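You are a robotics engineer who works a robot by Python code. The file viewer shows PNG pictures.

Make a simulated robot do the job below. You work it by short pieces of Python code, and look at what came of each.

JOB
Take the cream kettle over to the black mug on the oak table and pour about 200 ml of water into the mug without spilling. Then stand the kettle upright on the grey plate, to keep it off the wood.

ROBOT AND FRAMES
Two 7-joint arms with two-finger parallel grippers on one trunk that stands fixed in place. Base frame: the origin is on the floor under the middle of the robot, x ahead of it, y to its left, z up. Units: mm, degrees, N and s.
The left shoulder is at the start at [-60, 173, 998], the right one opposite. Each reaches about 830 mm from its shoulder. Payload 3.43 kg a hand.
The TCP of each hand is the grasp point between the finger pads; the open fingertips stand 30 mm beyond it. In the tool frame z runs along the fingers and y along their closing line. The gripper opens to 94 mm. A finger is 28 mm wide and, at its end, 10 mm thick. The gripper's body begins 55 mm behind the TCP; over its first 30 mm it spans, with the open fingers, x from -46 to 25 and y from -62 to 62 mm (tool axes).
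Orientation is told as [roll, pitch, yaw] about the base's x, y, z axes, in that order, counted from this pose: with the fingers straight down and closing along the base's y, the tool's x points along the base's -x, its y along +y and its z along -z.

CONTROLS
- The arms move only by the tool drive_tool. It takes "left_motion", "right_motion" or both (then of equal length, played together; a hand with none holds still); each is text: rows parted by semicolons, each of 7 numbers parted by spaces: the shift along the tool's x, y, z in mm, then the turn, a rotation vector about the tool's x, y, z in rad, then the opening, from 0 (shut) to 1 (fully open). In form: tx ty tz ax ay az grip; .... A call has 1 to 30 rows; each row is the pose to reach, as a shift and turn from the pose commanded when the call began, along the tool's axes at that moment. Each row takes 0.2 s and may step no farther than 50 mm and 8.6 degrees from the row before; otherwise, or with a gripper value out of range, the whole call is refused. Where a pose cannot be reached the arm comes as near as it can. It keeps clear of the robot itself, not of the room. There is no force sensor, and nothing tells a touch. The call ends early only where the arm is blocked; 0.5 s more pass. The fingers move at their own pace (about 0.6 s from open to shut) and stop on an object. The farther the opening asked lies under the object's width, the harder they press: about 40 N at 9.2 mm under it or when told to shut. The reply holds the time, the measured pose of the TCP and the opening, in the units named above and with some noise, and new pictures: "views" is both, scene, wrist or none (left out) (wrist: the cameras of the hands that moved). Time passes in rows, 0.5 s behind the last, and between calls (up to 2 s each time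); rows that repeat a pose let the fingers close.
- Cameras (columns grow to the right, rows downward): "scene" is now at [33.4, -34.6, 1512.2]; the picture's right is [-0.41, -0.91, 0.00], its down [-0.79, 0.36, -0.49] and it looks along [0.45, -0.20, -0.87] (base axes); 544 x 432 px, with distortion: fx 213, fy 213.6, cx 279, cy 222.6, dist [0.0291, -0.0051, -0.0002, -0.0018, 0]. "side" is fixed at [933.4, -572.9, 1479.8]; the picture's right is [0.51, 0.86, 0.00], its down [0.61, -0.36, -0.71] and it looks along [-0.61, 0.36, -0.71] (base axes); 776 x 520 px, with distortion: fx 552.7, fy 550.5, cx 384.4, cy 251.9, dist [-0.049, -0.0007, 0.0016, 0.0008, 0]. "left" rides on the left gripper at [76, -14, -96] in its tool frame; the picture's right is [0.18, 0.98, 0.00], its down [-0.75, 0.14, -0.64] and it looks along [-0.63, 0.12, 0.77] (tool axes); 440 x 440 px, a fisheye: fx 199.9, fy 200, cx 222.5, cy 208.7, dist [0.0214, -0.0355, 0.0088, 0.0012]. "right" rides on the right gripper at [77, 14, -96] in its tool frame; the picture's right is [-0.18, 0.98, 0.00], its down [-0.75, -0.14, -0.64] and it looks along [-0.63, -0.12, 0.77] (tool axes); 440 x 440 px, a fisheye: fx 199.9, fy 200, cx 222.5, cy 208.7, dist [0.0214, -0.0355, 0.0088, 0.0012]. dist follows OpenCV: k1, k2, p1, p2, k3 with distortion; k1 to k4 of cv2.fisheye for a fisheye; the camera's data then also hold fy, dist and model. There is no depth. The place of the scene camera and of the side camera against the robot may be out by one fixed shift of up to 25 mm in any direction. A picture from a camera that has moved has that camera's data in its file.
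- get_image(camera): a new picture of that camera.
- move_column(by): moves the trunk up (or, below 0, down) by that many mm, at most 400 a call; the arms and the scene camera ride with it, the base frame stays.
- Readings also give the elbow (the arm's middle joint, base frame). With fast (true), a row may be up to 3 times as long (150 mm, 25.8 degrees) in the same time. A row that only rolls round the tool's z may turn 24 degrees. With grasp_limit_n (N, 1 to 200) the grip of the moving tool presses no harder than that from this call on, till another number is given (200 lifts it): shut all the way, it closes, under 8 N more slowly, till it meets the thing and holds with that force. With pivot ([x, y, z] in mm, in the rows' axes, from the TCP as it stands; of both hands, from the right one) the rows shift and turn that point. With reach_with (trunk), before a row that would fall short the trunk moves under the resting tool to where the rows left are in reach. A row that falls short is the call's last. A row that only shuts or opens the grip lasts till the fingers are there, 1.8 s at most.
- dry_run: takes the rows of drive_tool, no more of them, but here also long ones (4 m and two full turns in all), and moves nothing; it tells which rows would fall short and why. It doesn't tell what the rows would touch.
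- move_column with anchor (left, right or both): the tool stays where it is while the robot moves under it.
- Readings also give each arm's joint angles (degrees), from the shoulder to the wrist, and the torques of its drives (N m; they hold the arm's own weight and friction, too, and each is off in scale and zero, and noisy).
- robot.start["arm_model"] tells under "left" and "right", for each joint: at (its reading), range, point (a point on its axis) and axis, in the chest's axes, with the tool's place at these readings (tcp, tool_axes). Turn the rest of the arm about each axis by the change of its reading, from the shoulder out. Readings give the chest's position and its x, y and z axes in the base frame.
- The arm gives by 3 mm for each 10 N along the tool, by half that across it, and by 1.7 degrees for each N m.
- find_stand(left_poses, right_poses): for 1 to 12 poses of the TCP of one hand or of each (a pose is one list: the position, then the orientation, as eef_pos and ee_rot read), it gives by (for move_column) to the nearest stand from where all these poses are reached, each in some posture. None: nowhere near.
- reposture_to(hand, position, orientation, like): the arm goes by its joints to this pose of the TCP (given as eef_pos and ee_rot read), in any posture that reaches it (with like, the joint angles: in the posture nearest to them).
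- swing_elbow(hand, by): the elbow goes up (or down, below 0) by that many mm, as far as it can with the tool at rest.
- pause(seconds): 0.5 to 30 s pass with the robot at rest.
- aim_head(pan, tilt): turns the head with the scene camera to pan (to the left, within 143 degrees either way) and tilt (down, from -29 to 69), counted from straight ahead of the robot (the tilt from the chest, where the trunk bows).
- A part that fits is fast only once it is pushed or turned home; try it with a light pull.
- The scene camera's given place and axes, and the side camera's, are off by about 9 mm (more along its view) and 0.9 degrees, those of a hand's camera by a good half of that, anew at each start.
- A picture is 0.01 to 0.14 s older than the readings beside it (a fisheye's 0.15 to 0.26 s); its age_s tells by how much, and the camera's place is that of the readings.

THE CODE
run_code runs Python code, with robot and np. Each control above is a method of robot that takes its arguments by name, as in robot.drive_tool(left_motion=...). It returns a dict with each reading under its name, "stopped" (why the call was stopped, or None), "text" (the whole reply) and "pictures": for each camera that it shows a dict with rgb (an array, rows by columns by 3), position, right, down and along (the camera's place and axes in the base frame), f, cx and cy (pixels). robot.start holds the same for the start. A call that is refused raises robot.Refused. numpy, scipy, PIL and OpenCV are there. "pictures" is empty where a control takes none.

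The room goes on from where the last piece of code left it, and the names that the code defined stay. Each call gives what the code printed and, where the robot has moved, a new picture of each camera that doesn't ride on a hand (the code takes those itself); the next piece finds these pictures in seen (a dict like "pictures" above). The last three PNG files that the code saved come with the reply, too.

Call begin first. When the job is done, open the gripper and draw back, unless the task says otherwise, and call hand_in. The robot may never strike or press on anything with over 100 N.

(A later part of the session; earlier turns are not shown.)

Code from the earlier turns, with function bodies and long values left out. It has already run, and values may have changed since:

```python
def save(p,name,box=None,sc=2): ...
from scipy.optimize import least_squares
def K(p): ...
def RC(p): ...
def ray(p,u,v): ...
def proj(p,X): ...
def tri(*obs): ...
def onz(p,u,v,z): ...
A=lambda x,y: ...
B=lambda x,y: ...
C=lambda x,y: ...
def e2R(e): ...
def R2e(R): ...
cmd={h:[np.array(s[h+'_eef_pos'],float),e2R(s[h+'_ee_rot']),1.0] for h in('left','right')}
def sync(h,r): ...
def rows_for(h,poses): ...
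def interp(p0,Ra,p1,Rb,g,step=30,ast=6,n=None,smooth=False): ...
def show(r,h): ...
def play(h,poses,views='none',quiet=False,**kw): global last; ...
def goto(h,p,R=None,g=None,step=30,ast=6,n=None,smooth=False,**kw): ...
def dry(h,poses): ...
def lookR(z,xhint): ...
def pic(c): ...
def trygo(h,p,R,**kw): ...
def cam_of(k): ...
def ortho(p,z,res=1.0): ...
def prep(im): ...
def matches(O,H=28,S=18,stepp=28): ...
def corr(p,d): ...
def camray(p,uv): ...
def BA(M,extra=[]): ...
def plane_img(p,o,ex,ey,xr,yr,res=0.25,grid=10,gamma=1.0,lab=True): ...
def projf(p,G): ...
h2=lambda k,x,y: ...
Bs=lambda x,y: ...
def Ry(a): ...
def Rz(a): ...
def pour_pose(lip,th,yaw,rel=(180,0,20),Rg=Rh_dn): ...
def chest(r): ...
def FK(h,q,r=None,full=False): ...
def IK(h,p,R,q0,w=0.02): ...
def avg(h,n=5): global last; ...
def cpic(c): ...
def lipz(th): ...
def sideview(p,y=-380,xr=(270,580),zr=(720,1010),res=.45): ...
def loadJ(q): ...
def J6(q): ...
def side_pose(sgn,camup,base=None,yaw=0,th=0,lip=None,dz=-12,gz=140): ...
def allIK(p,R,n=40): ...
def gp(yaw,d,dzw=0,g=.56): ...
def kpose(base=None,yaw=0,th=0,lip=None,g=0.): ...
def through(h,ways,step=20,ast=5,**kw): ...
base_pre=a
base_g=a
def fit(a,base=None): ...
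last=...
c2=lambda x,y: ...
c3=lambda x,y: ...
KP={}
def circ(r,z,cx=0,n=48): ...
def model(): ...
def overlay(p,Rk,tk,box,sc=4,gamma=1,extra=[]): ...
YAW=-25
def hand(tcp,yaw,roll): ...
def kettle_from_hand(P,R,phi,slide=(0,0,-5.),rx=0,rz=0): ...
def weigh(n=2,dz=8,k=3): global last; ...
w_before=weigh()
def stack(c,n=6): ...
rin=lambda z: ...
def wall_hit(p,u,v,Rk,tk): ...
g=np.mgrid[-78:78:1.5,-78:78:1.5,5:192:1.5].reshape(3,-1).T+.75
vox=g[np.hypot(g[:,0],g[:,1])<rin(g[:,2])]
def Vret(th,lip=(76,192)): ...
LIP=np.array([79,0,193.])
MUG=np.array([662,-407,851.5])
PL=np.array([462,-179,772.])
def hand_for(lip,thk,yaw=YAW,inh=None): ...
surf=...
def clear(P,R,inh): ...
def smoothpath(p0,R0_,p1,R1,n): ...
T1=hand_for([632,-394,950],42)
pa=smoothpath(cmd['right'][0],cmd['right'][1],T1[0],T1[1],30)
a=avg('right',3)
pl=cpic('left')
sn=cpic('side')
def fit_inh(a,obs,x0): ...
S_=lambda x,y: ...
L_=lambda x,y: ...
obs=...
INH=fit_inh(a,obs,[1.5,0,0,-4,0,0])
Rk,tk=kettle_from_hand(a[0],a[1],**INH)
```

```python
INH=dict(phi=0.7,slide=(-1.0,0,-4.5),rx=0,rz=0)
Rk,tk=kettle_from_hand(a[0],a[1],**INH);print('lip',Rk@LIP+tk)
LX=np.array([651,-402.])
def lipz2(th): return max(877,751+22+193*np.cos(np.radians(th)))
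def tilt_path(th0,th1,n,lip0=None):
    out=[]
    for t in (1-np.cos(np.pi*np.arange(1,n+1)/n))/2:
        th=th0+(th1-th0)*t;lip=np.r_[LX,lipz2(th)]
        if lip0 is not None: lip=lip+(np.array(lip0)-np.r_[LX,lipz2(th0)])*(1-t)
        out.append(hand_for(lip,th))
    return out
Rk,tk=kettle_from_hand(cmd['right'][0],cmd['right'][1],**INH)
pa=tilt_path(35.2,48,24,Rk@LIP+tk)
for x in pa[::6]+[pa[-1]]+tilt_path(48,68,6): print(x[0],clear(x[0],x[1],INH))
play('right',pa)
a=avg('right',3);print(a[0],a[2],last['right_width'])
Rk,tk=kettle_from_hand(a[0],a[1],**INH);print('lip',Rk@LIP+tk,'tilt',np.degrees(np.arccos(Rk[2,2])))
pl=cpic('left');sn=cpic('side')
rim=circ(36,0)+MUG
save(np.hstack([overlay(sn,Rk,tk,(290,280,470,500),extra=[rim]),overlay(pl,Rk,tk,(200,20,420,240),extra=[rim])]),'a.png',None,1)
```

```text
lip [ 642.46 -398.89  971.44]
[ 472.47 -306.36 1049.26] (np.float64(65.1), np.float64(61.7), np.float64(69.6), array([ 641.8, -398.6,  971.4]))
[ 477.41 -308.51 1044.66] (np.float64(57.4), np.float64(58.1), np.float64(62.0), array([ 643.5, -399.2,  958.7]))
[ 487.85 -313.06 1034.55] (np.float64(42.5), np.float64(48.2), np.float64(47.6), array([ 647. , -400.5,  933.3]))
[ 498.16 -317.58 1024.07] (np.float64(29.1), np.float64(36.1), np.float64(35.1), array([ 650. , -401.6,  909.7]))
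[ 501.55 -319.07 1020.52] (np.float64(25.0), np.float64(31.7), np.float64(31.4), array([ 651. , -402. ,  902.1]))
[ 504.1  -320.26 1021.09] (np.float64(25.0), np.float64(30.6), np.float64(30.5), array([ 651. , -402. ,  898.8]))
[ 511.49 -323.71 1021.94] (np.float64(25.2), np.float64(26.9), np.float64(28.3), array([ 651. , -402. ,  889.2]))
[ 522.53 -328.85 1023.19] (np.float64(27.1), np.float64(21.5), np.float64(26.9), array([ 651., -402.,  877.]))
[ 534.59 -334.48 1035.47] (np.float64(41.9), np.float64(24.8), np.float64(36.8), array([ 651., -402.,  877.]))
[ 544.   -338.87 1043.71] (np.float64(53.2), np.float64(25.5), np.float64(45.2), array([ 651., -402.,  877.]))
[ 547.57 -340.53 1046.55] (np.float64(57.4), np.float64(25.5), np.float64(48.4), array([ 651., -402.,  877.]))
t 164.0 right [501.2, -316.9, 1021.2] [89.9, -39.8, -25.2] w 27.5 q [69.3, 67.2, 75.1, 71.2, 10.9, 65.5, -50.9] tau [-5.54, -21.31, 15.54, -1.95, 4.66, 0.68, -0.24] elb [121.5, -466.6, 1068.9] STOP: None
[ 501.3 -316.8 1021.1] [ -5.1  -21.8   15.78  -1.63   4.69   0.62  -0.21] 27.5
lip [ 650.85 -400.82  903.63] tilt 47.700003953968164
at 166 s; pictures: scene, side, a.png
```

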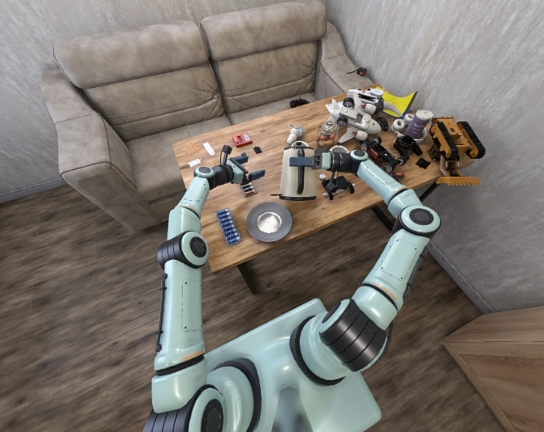

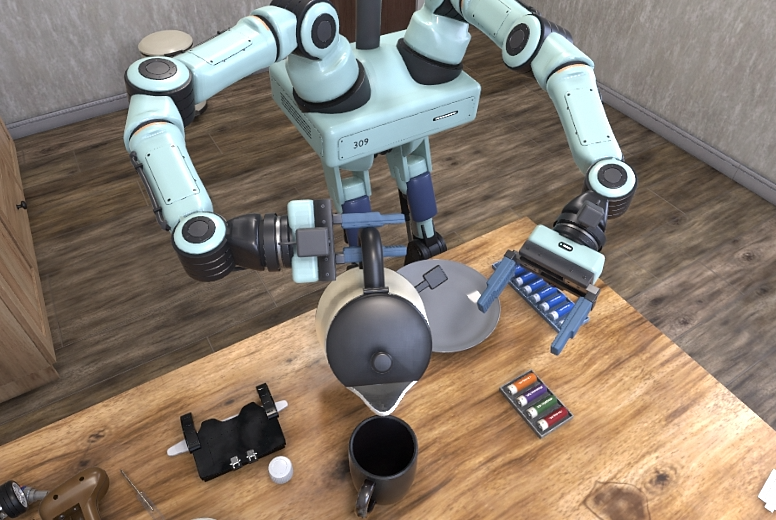

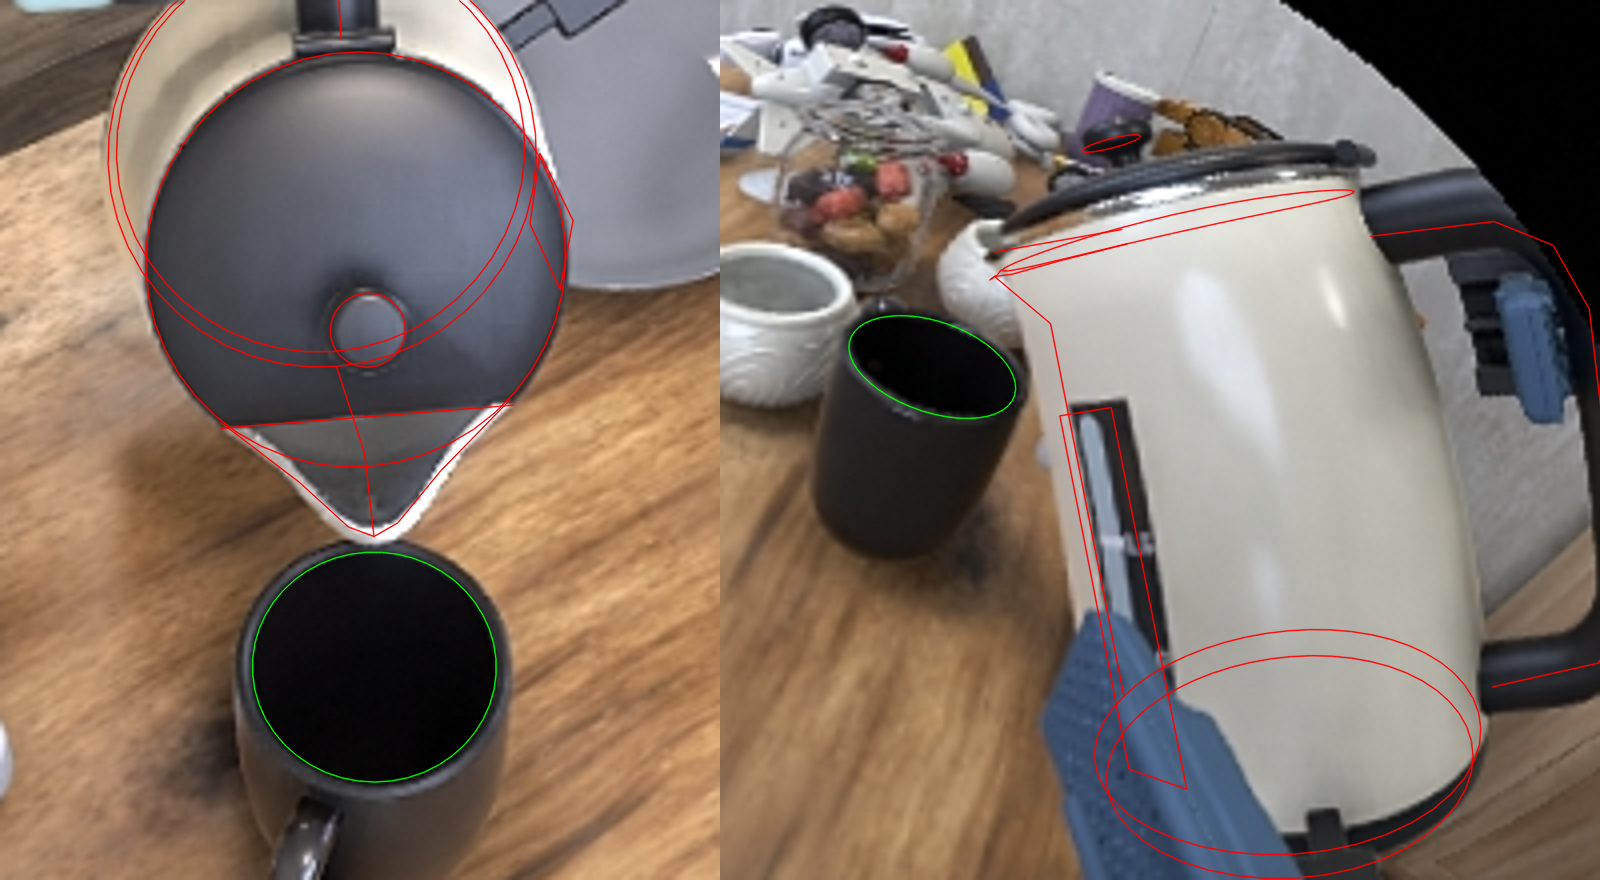

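```python
TH=48;LOG=[]
def rec(n=3):
    a=avg('right',n);Rk,tk=kettle_from_hand(a[0],a[1],**INH)
    e=dict(t=last['time_s'],cmd=TH,th=np.degrees(np.arccos(Rk[2,2])),a=a,Rk=Rk,tk=tk,w=last['right_width'],side=cpic('side'),left=cpic('left'));LOG.append(e)
    print('t',e['t'],'cmd',TH,'th %.2f'%e['th'],'lip',Rk@LIP+tk,'tau',a[2],'w',e['w']);return e
def step(th,n=6,k=3):
    global TH
    play('right',tilt_path(TH,th,n),quiet=True);TH=th;return rec(k)
def sheet(es,name='a.png'):
    top=[overlay(e['side'],None,None,(335,370,435,490),4,.75) for e in es];bot=[overlay(e['left'],None,None,(215,60,315,160),4,.75) for e in es]
    save(np.vstack([np.hstack(top),np.hstack(bot)]),name,None,1)
rec();step(51,8);step(53,7)
sheet(LOG[-3:])
```

```text
t 167.1 cmd 48 th 47.70 lip [ 650.85 -400.82  903.63] tau [ -5.12 -21.83  15.7   -1.59   4.69   0.62  -0.22] w 27.5
t 170.4 cmd 51 th 50.80 lip [ 652.12 -401.77  895.78] tau [ -5.23 -22.21  15.44  -1.83   4.83   0.62  -0.13] w 27.5
t 173.4 cmd 53 th 52.90 lip [ 651.5  -403.16  888.91] tau [ -5.31 -22.65  15.22  -1.98   4.9    0.61  -0.08] w 27.5
at 173 s; pictures: scene, side, a.png
```

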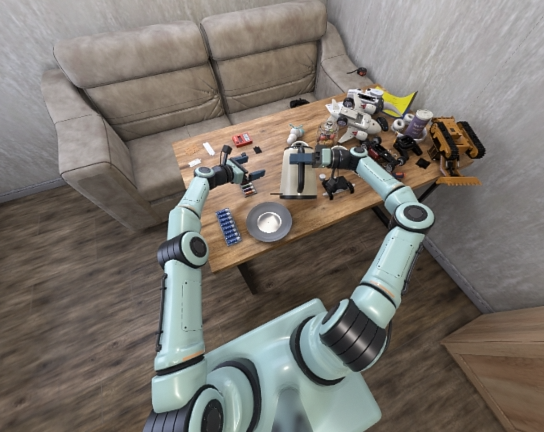

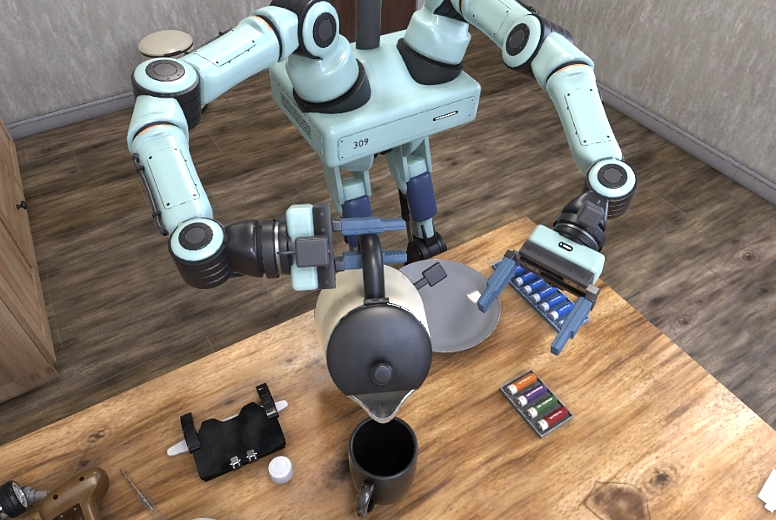

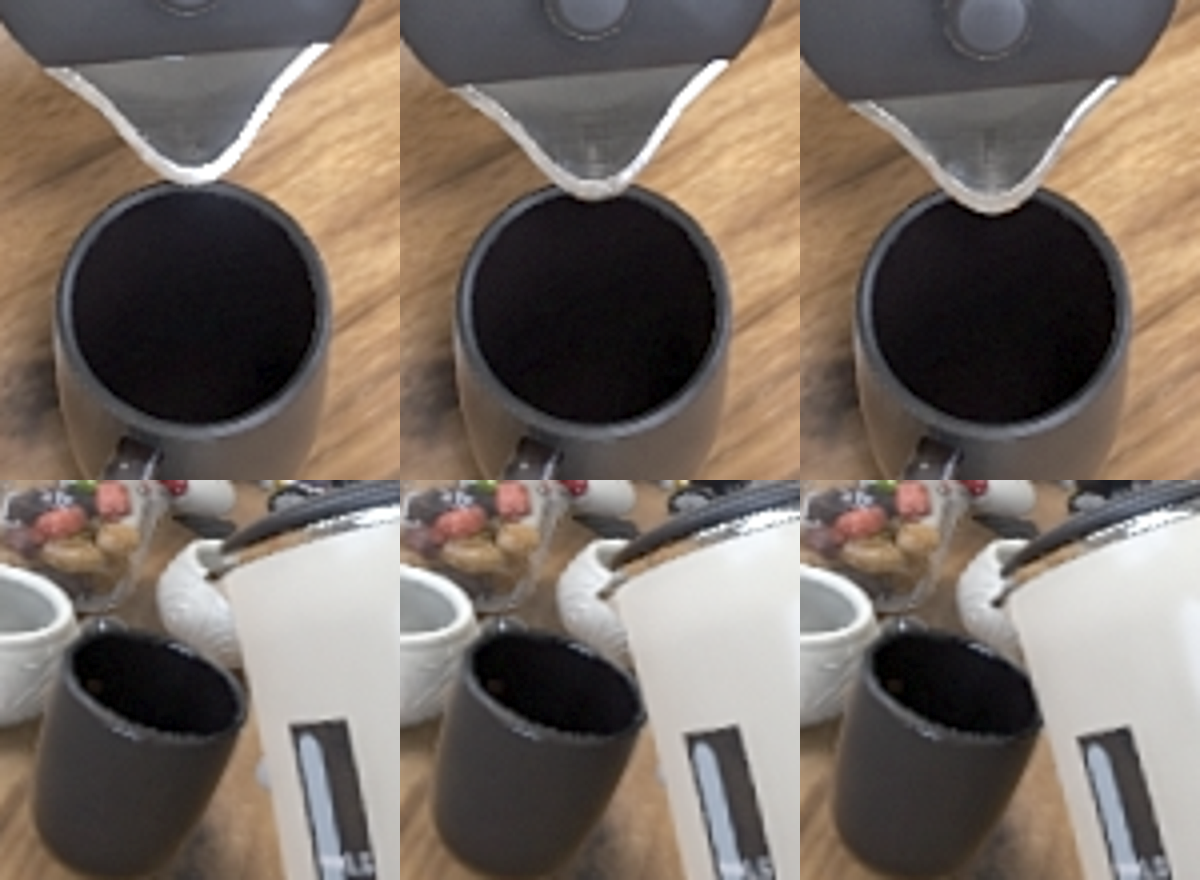

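```python
step(55,7);step(56.5,6)
sheet(LOG[-3:])
```

```text
t 177.0 cmd 55 th 54.80 lip [ 651.47 -402.58  885.1 ] tau [ -5.37 -22.89  15.02  -2.1    4.96   0.6   -0.03] w 27.4
t 179.7 cmd 56.5 th 56.20 lip [ 651.97 -402.34  880.03] tau [ -5.37 -23.08  14.9   -2.04   5.     0.61   0.  ] w 27.4
at 180 s; pictures: scene, side, a.png
```

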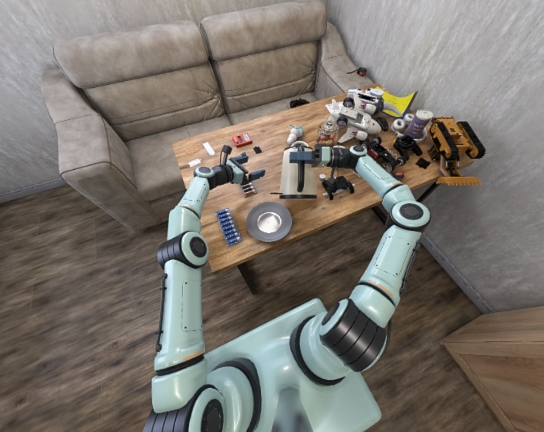

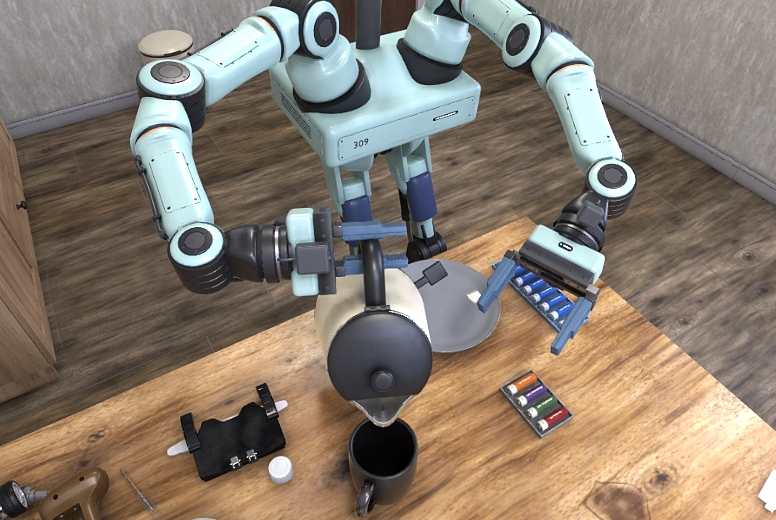

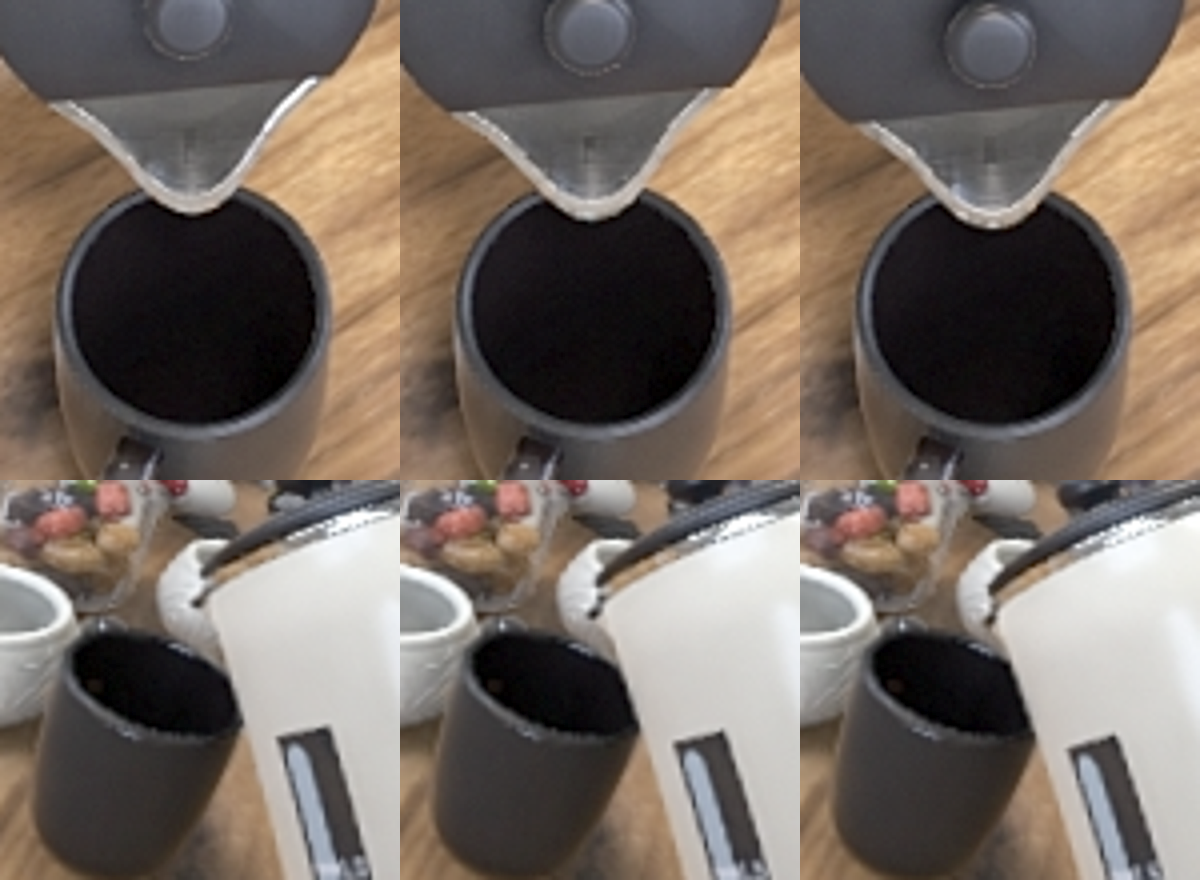

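```python
old=np.r_[LX,lipz2(TH)];LX=np.array([654.5,-403.5])
play('right',tilt_path(TH,58,7,old),quiet=True);TH=58;rec()
sheet(LOG[-3:])
e=LOG[-1];im=e['side']['rgb'][390:435,355:415].astype(float);save((((im-40)/110).clip(0,1)*255).astype(np.uint8),'b.png',None,12)
```

```text
t 183.1 cmd 58 th 57.80 lip [ 655.81 -405.24  878.7 ] tau [ -5.55 -23.67  14.51  -2.25   5.08   0.58   0.04] w 27.4
at 183 s; pictures: scene, side, a.png, b.png
```

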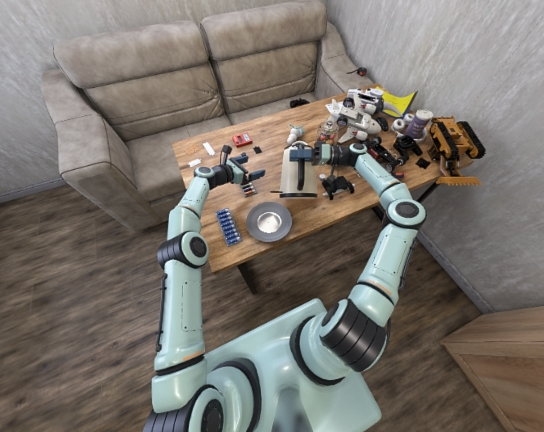

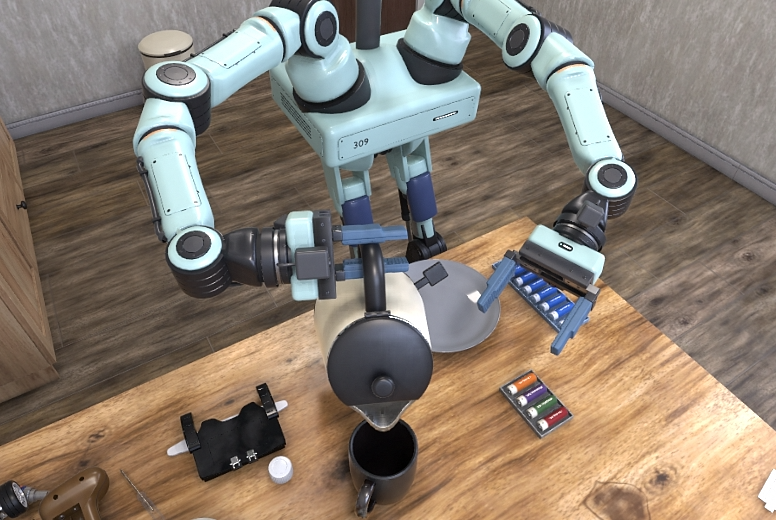

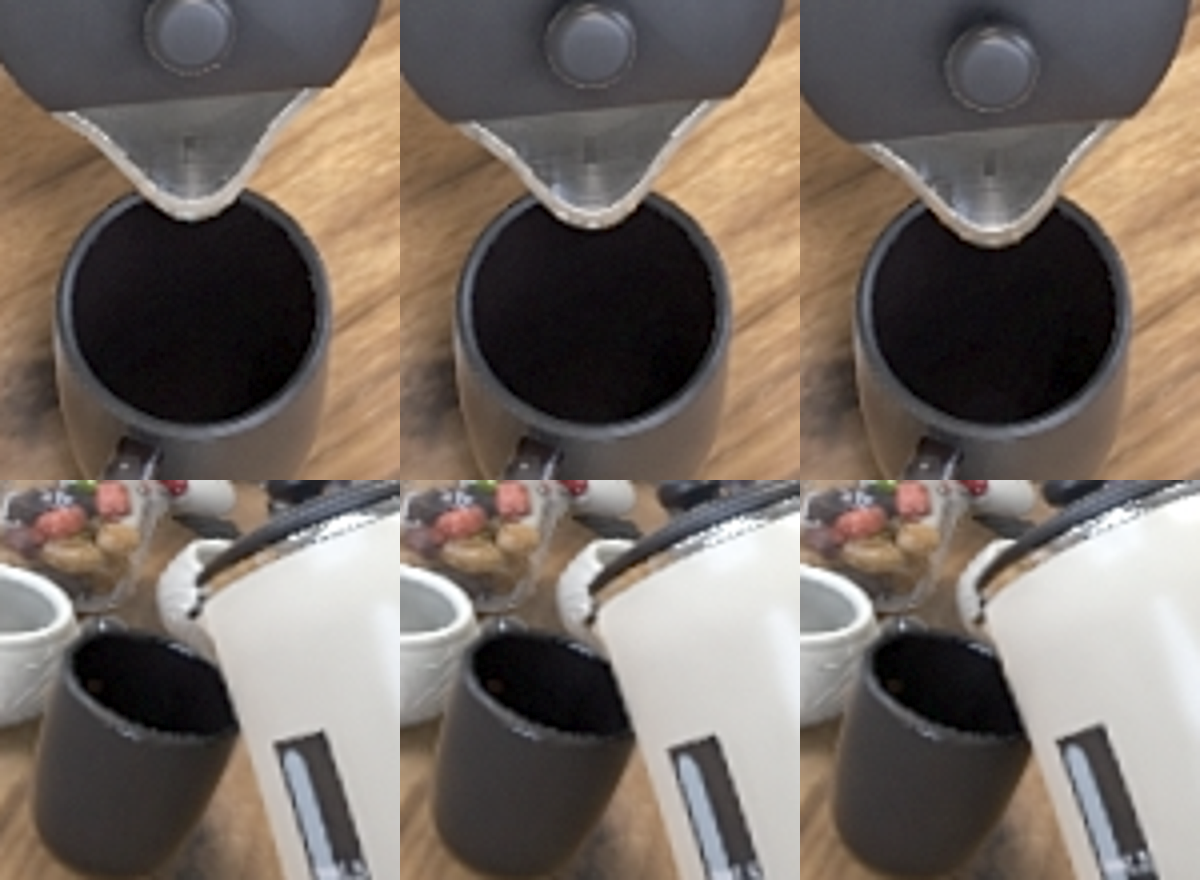

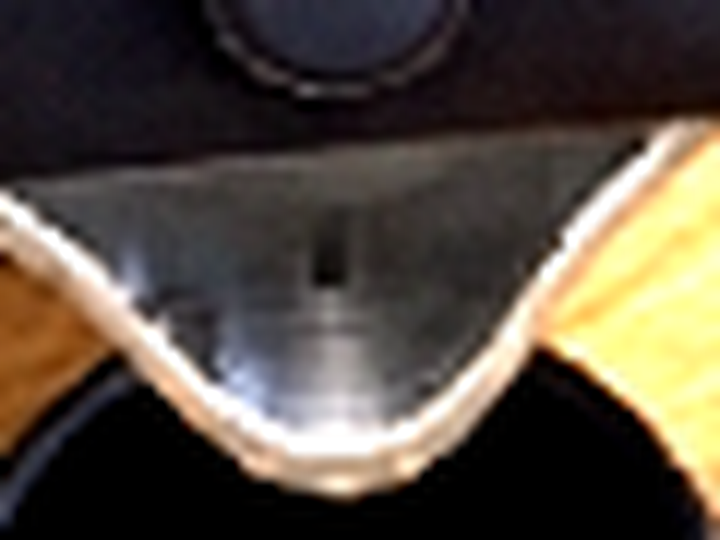

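```python
def spout(es,name='b.png'):
    ims=[]
    for e in es:
        u,v=projf(e['side'],e['Rk']@LIP+e['tk'])[0].round().astype(int)
        im=e['side']['rgb'][v-38:v+8,u-30:u+30].astype(float);ims.append((((im-30)/140).clip(0,1)*255).astype(np.uint8))
    save(np.hstack(ims),name,None,8)
step(59.5,5)
sheet(LOG[-3:]);spout(LOG[-3:])
```

```text
t 185.8 cmd 59.5 th 59.30 lip [ 654.68 -403.6   877.59] tau [ -5.6  -23.87  14.34  -2.41   5.14   0.57   0.08] w 27.4
at 186 s; pictures: scene, side, a.png, b.png
```

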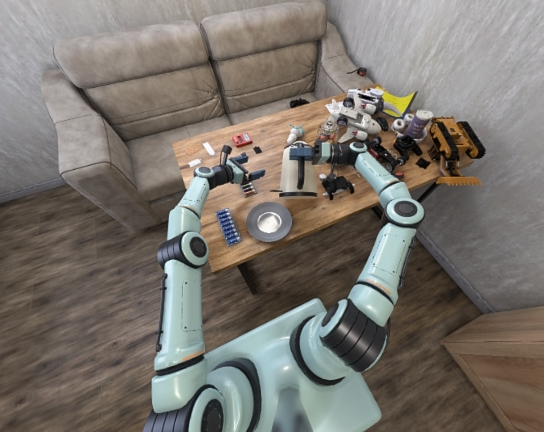

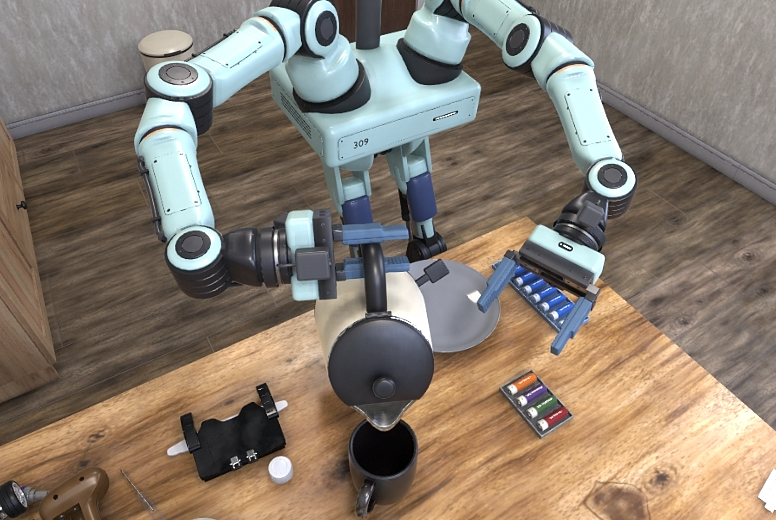

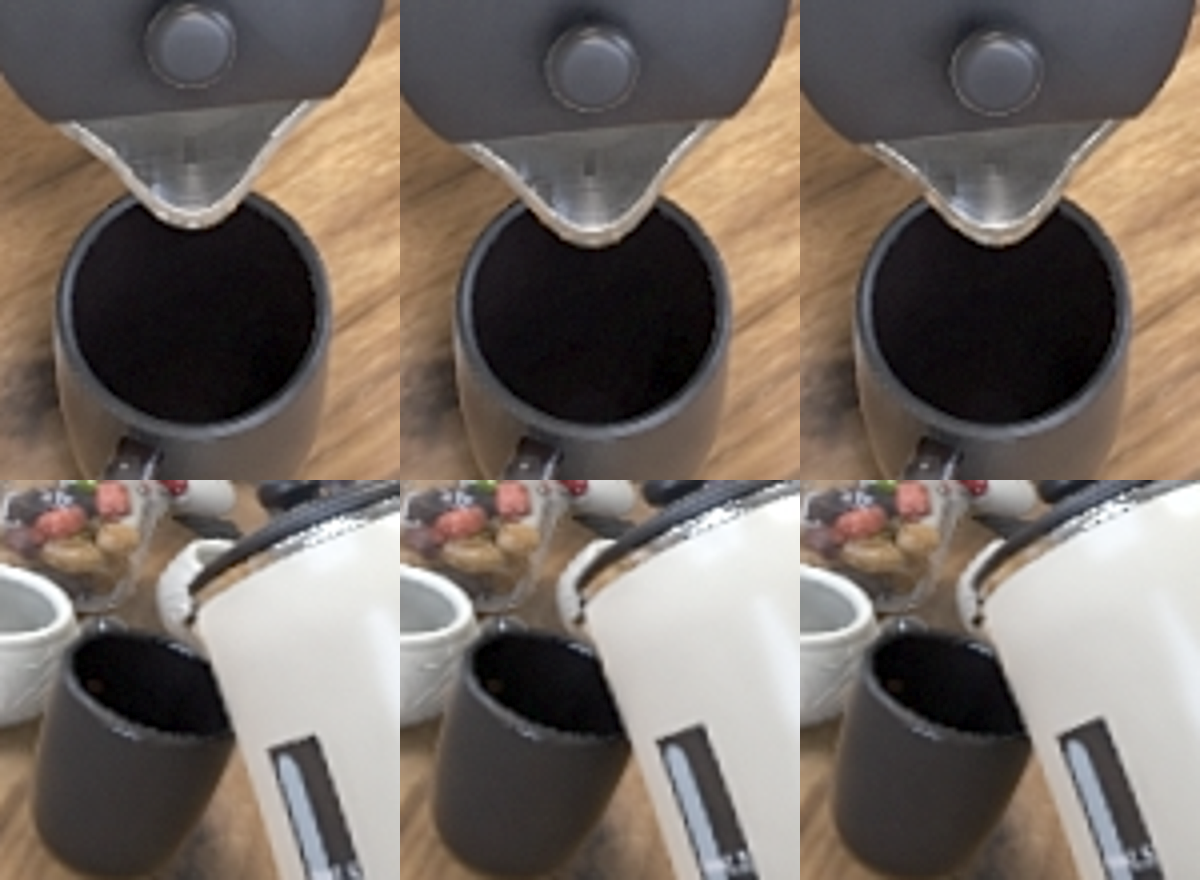

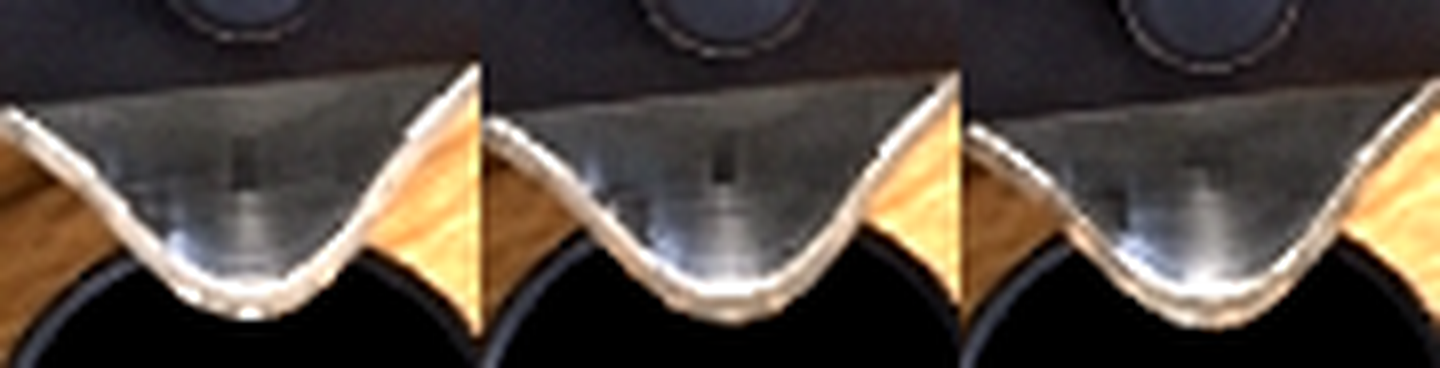

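```python
step(61,5)
sheet(LOG[-3:]);spout(LOG[-3:])
```

```text
t 188.9 cmd 61 th 60.90 lip [ 654.52 -401.73  876.46] tau [ -5.6  -24.19  14.03  -2.57   5.18   0.54   0.12] w 27.4
at 189 s; pictures: scene, side, a.png, b.png
```

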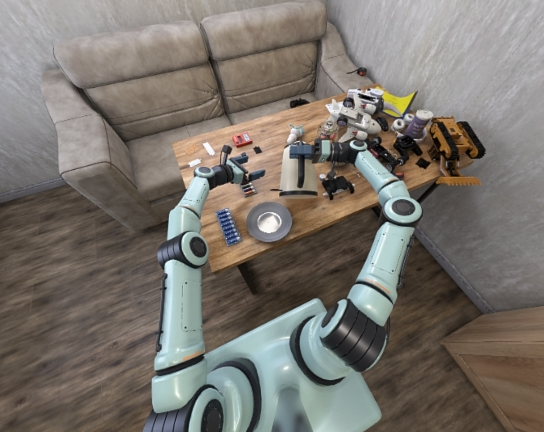

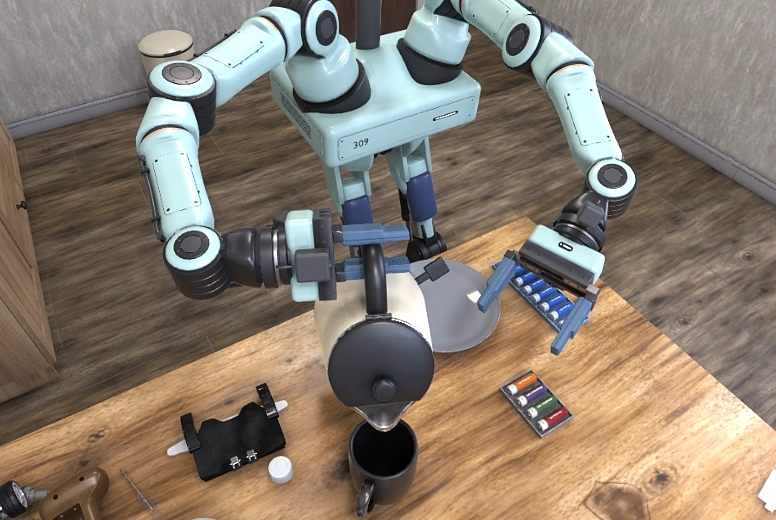

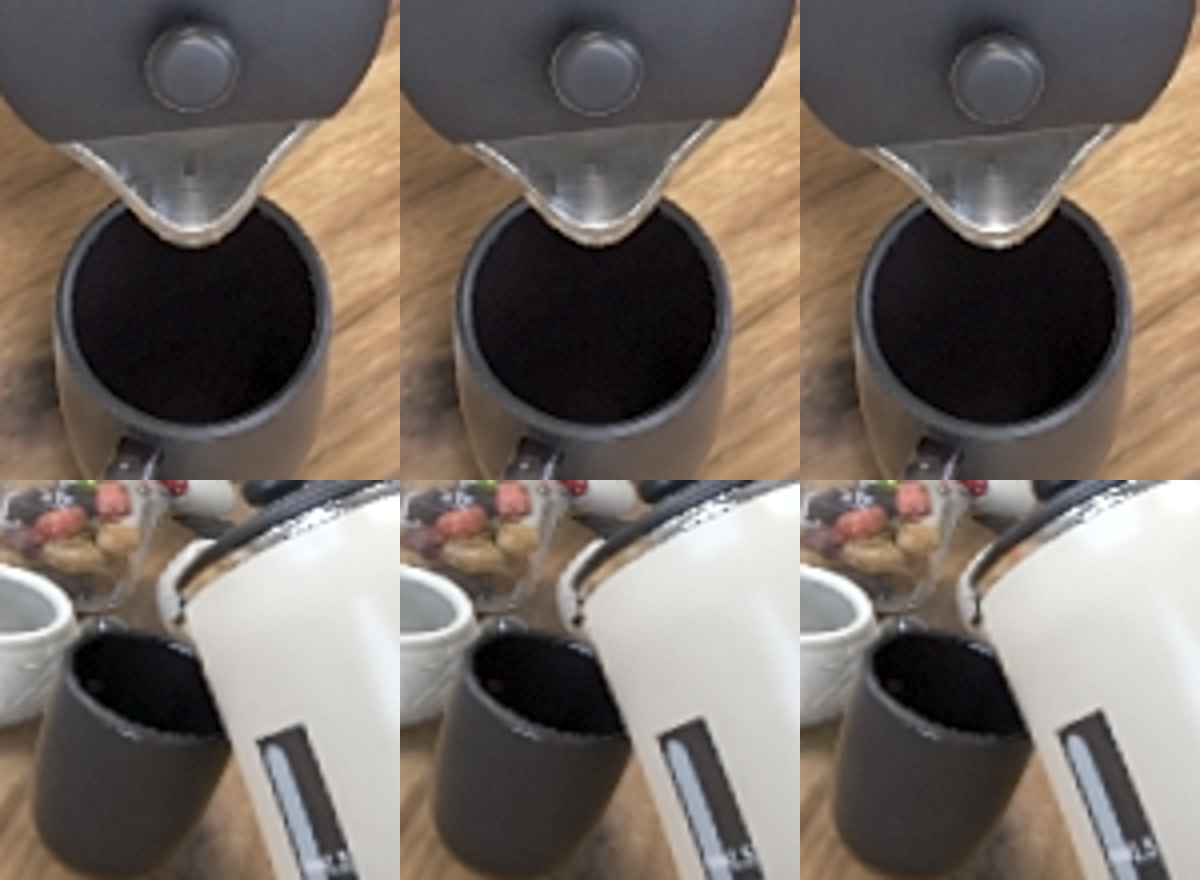

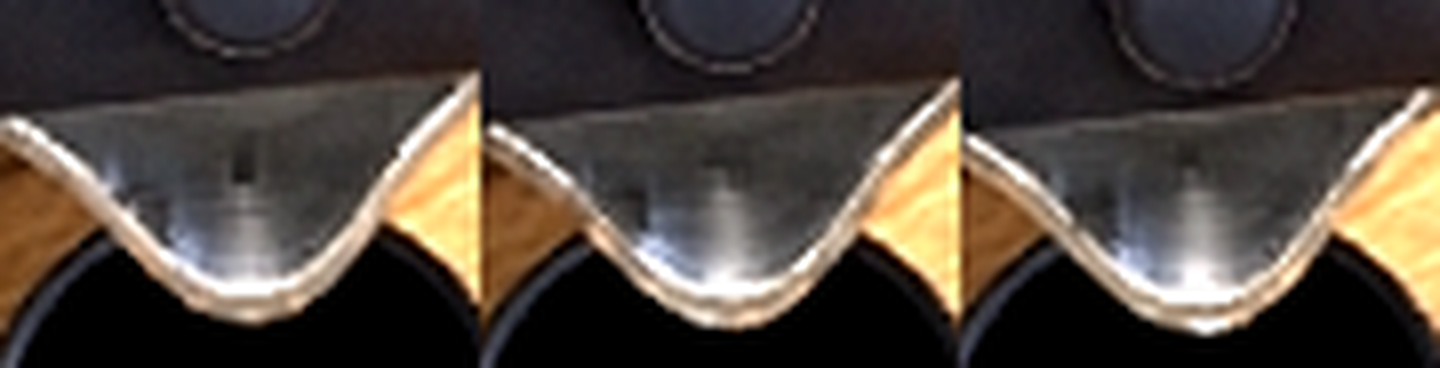

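```python
def F5(a):
    J=J6(a[3]);T=a[2];ax7=J[6,3:]
    M=(T[6]-0.03)*ax7
    return [(T[i]-J[i,3:]@M)/J[i,2] for i in (4,)]+[(T[4]*J[4,2]+T[5]*J[5,2]-(J[4,3:]@M)*J[4,2]-(J[5,3:]@M)*J[5,2])/(J[4,2]**2+J[5,2]**2)]
def wavg(w): return (None,None,np.mean([o[1] for o in w],0),np.mean([o[2] for o in w],0))
print('empty',F5(base_g),F5(base_pre),'before',F5(wavg(w_before)))
for e in LOG: print(round(e['th'],1),np.array(F5(e['a'])))
e=step(62.5,5);print(F5(e['a']))
sheet(LOG[-3:]);spout(LOG[-3:])
```

```text
empty [np.float64(7.63322776758653), np.float64(7.369187569177032)] [np.float64(7.68315586974818), np.float64(7.443207076291237)] before [np.float64(23.86440827794266), np.float64(23.60730778238727)]
47.7 [26.18 25.71]
50.8 [26.39 25.91]
52.9 [26.4  25.95]
54.8 [26.51 26.06]
56.2 [26.53 26.07]
57.8 [26.56 26.15]
59.3 [26.67 26.29]
60.9 [26.66 26.32]
t 192.2 cmd 62.5 th 62.60 lip [ 654.55 -403.18  877.07] tau [ -5.74 -24.5   13.78  -2.75   5.24   0.51   0.17] w 27.4
[np.float64(26.68531737714876), np.float64(26.389593990079643)]
at 192 s; pictures: scene, side, a.png, b.png
```

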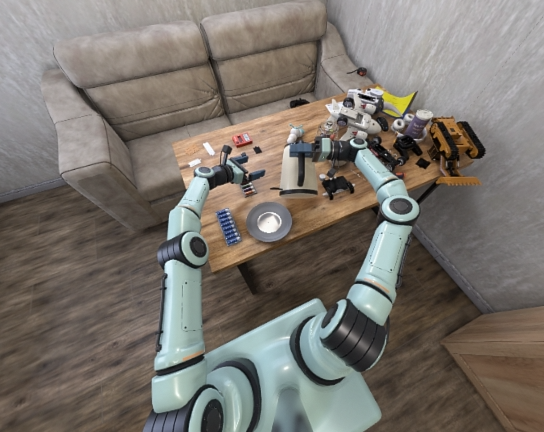

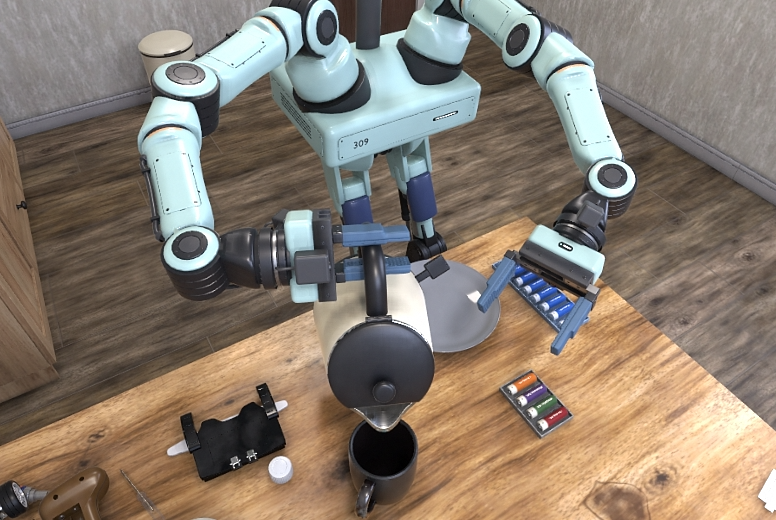

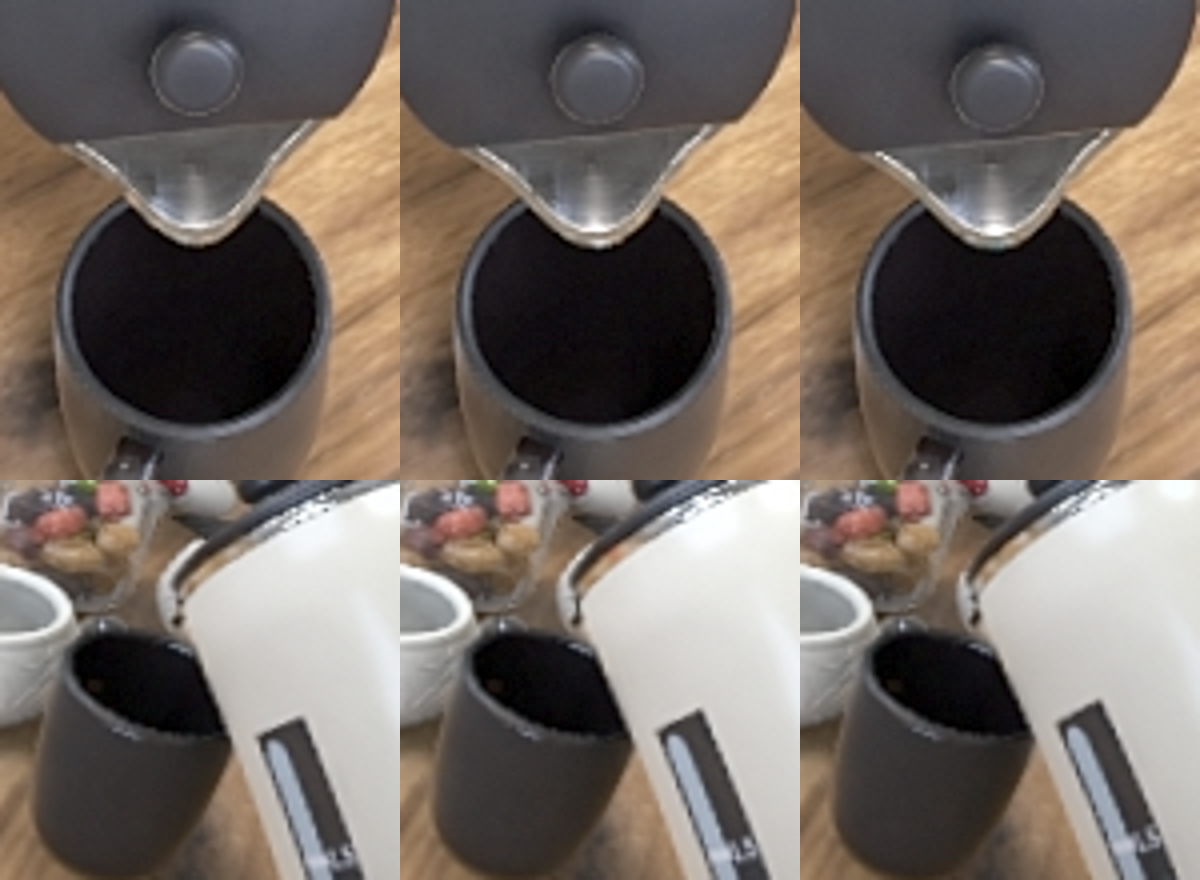

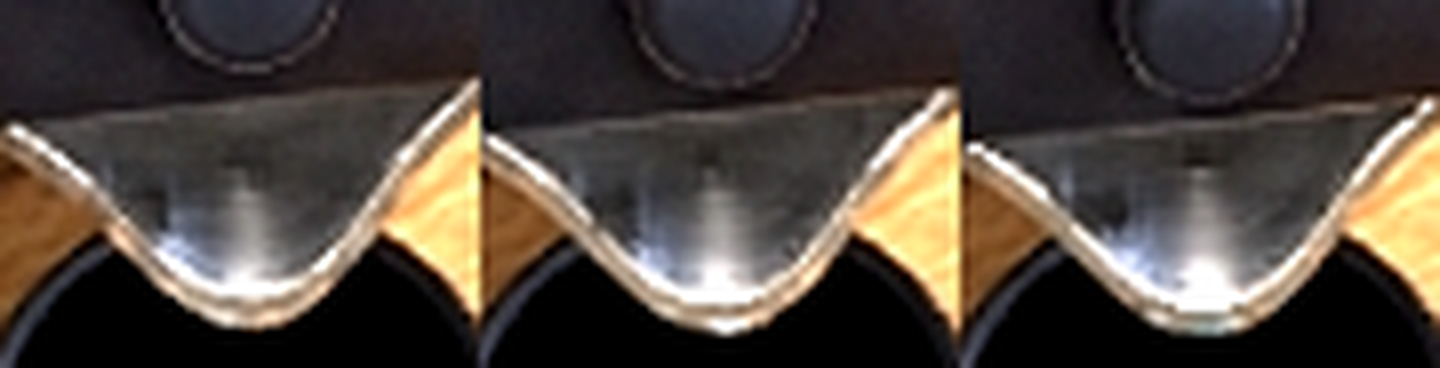

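```python
e=step(64,5);print(F5(e['a']))
sheet(LOG[-3:]);spout(LOG[-3:])
```

```text
t 195.3 cmd 64 th 63.90 lip [ 654.9  -403.71  877.86] tau [ -5.79 -24.78  13.5   -2.85   5.28   0.48   0.19] w 27.4
[np.float64(26.717388394815146), np.float64(26.453276362495224)]
at 195 s; pictures: scene, side, a.png, b.png
```

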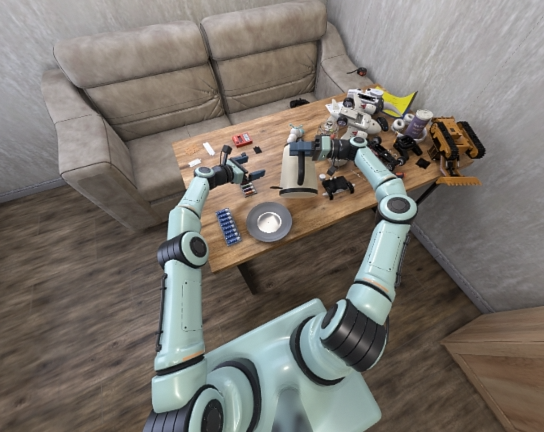

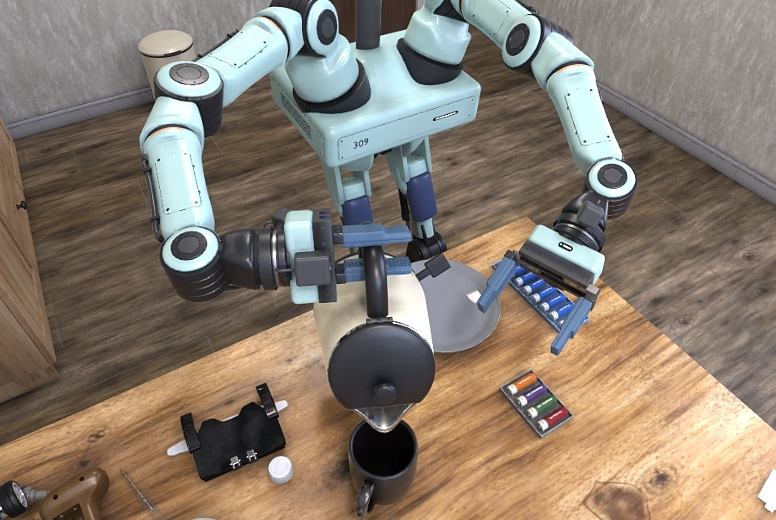

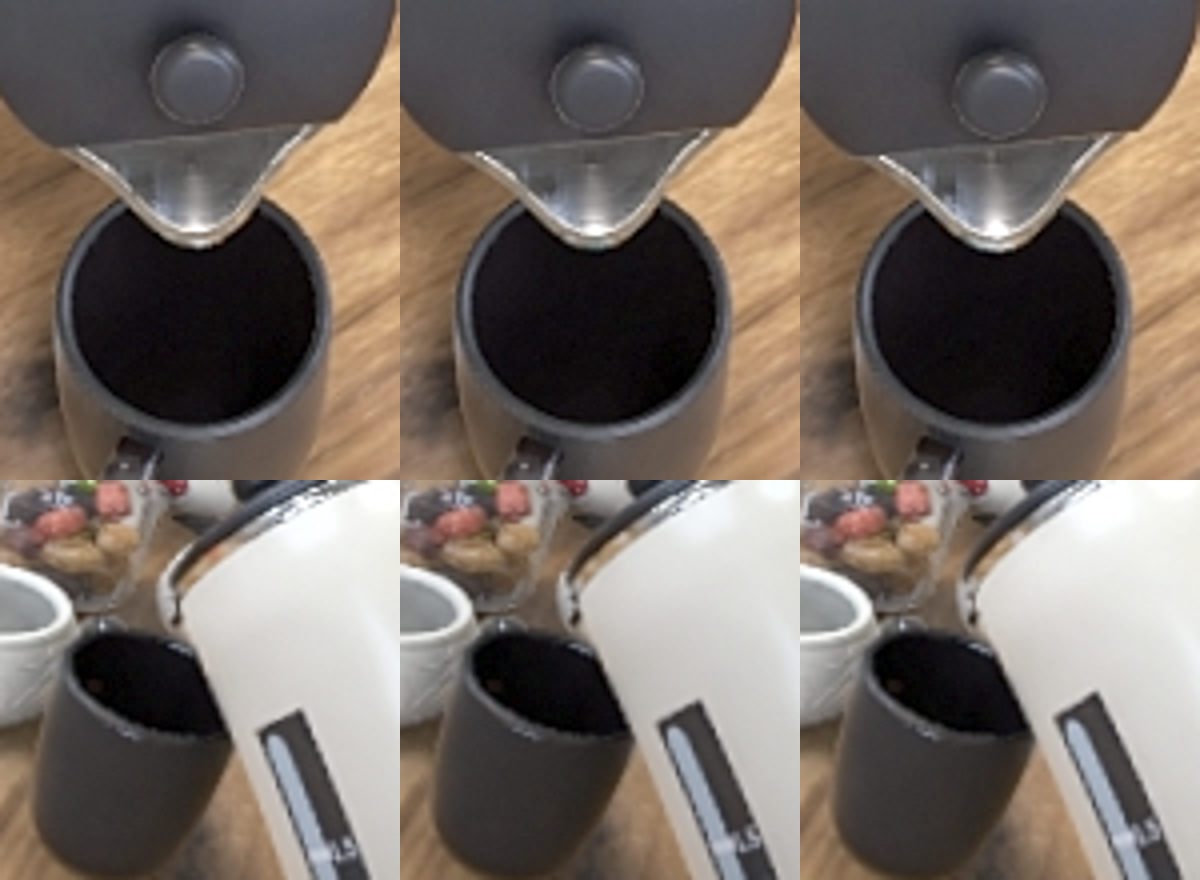

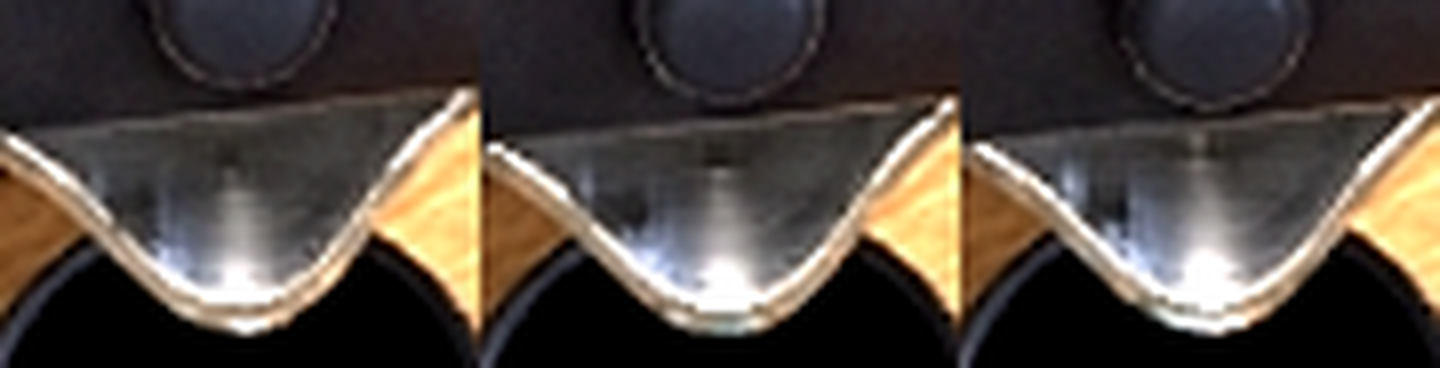

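```python
e=step(65.5,5);print(F5(e['a']))
sheet(LOG[-3:]);spout(LOG[-3:])
```

```text
t 198.3 cmd 65.5 th 65.30 lip [ 655.14 -402.33  877.59] tau [ -5.84 -25.11  13.23  -2.96   5.32   0.46   0.23] w 27.4
[np.float64(26.767010290713728), np.float64(26.52050494007594)]
at 198 s; pictures: scene, side, a.png, b.png
```

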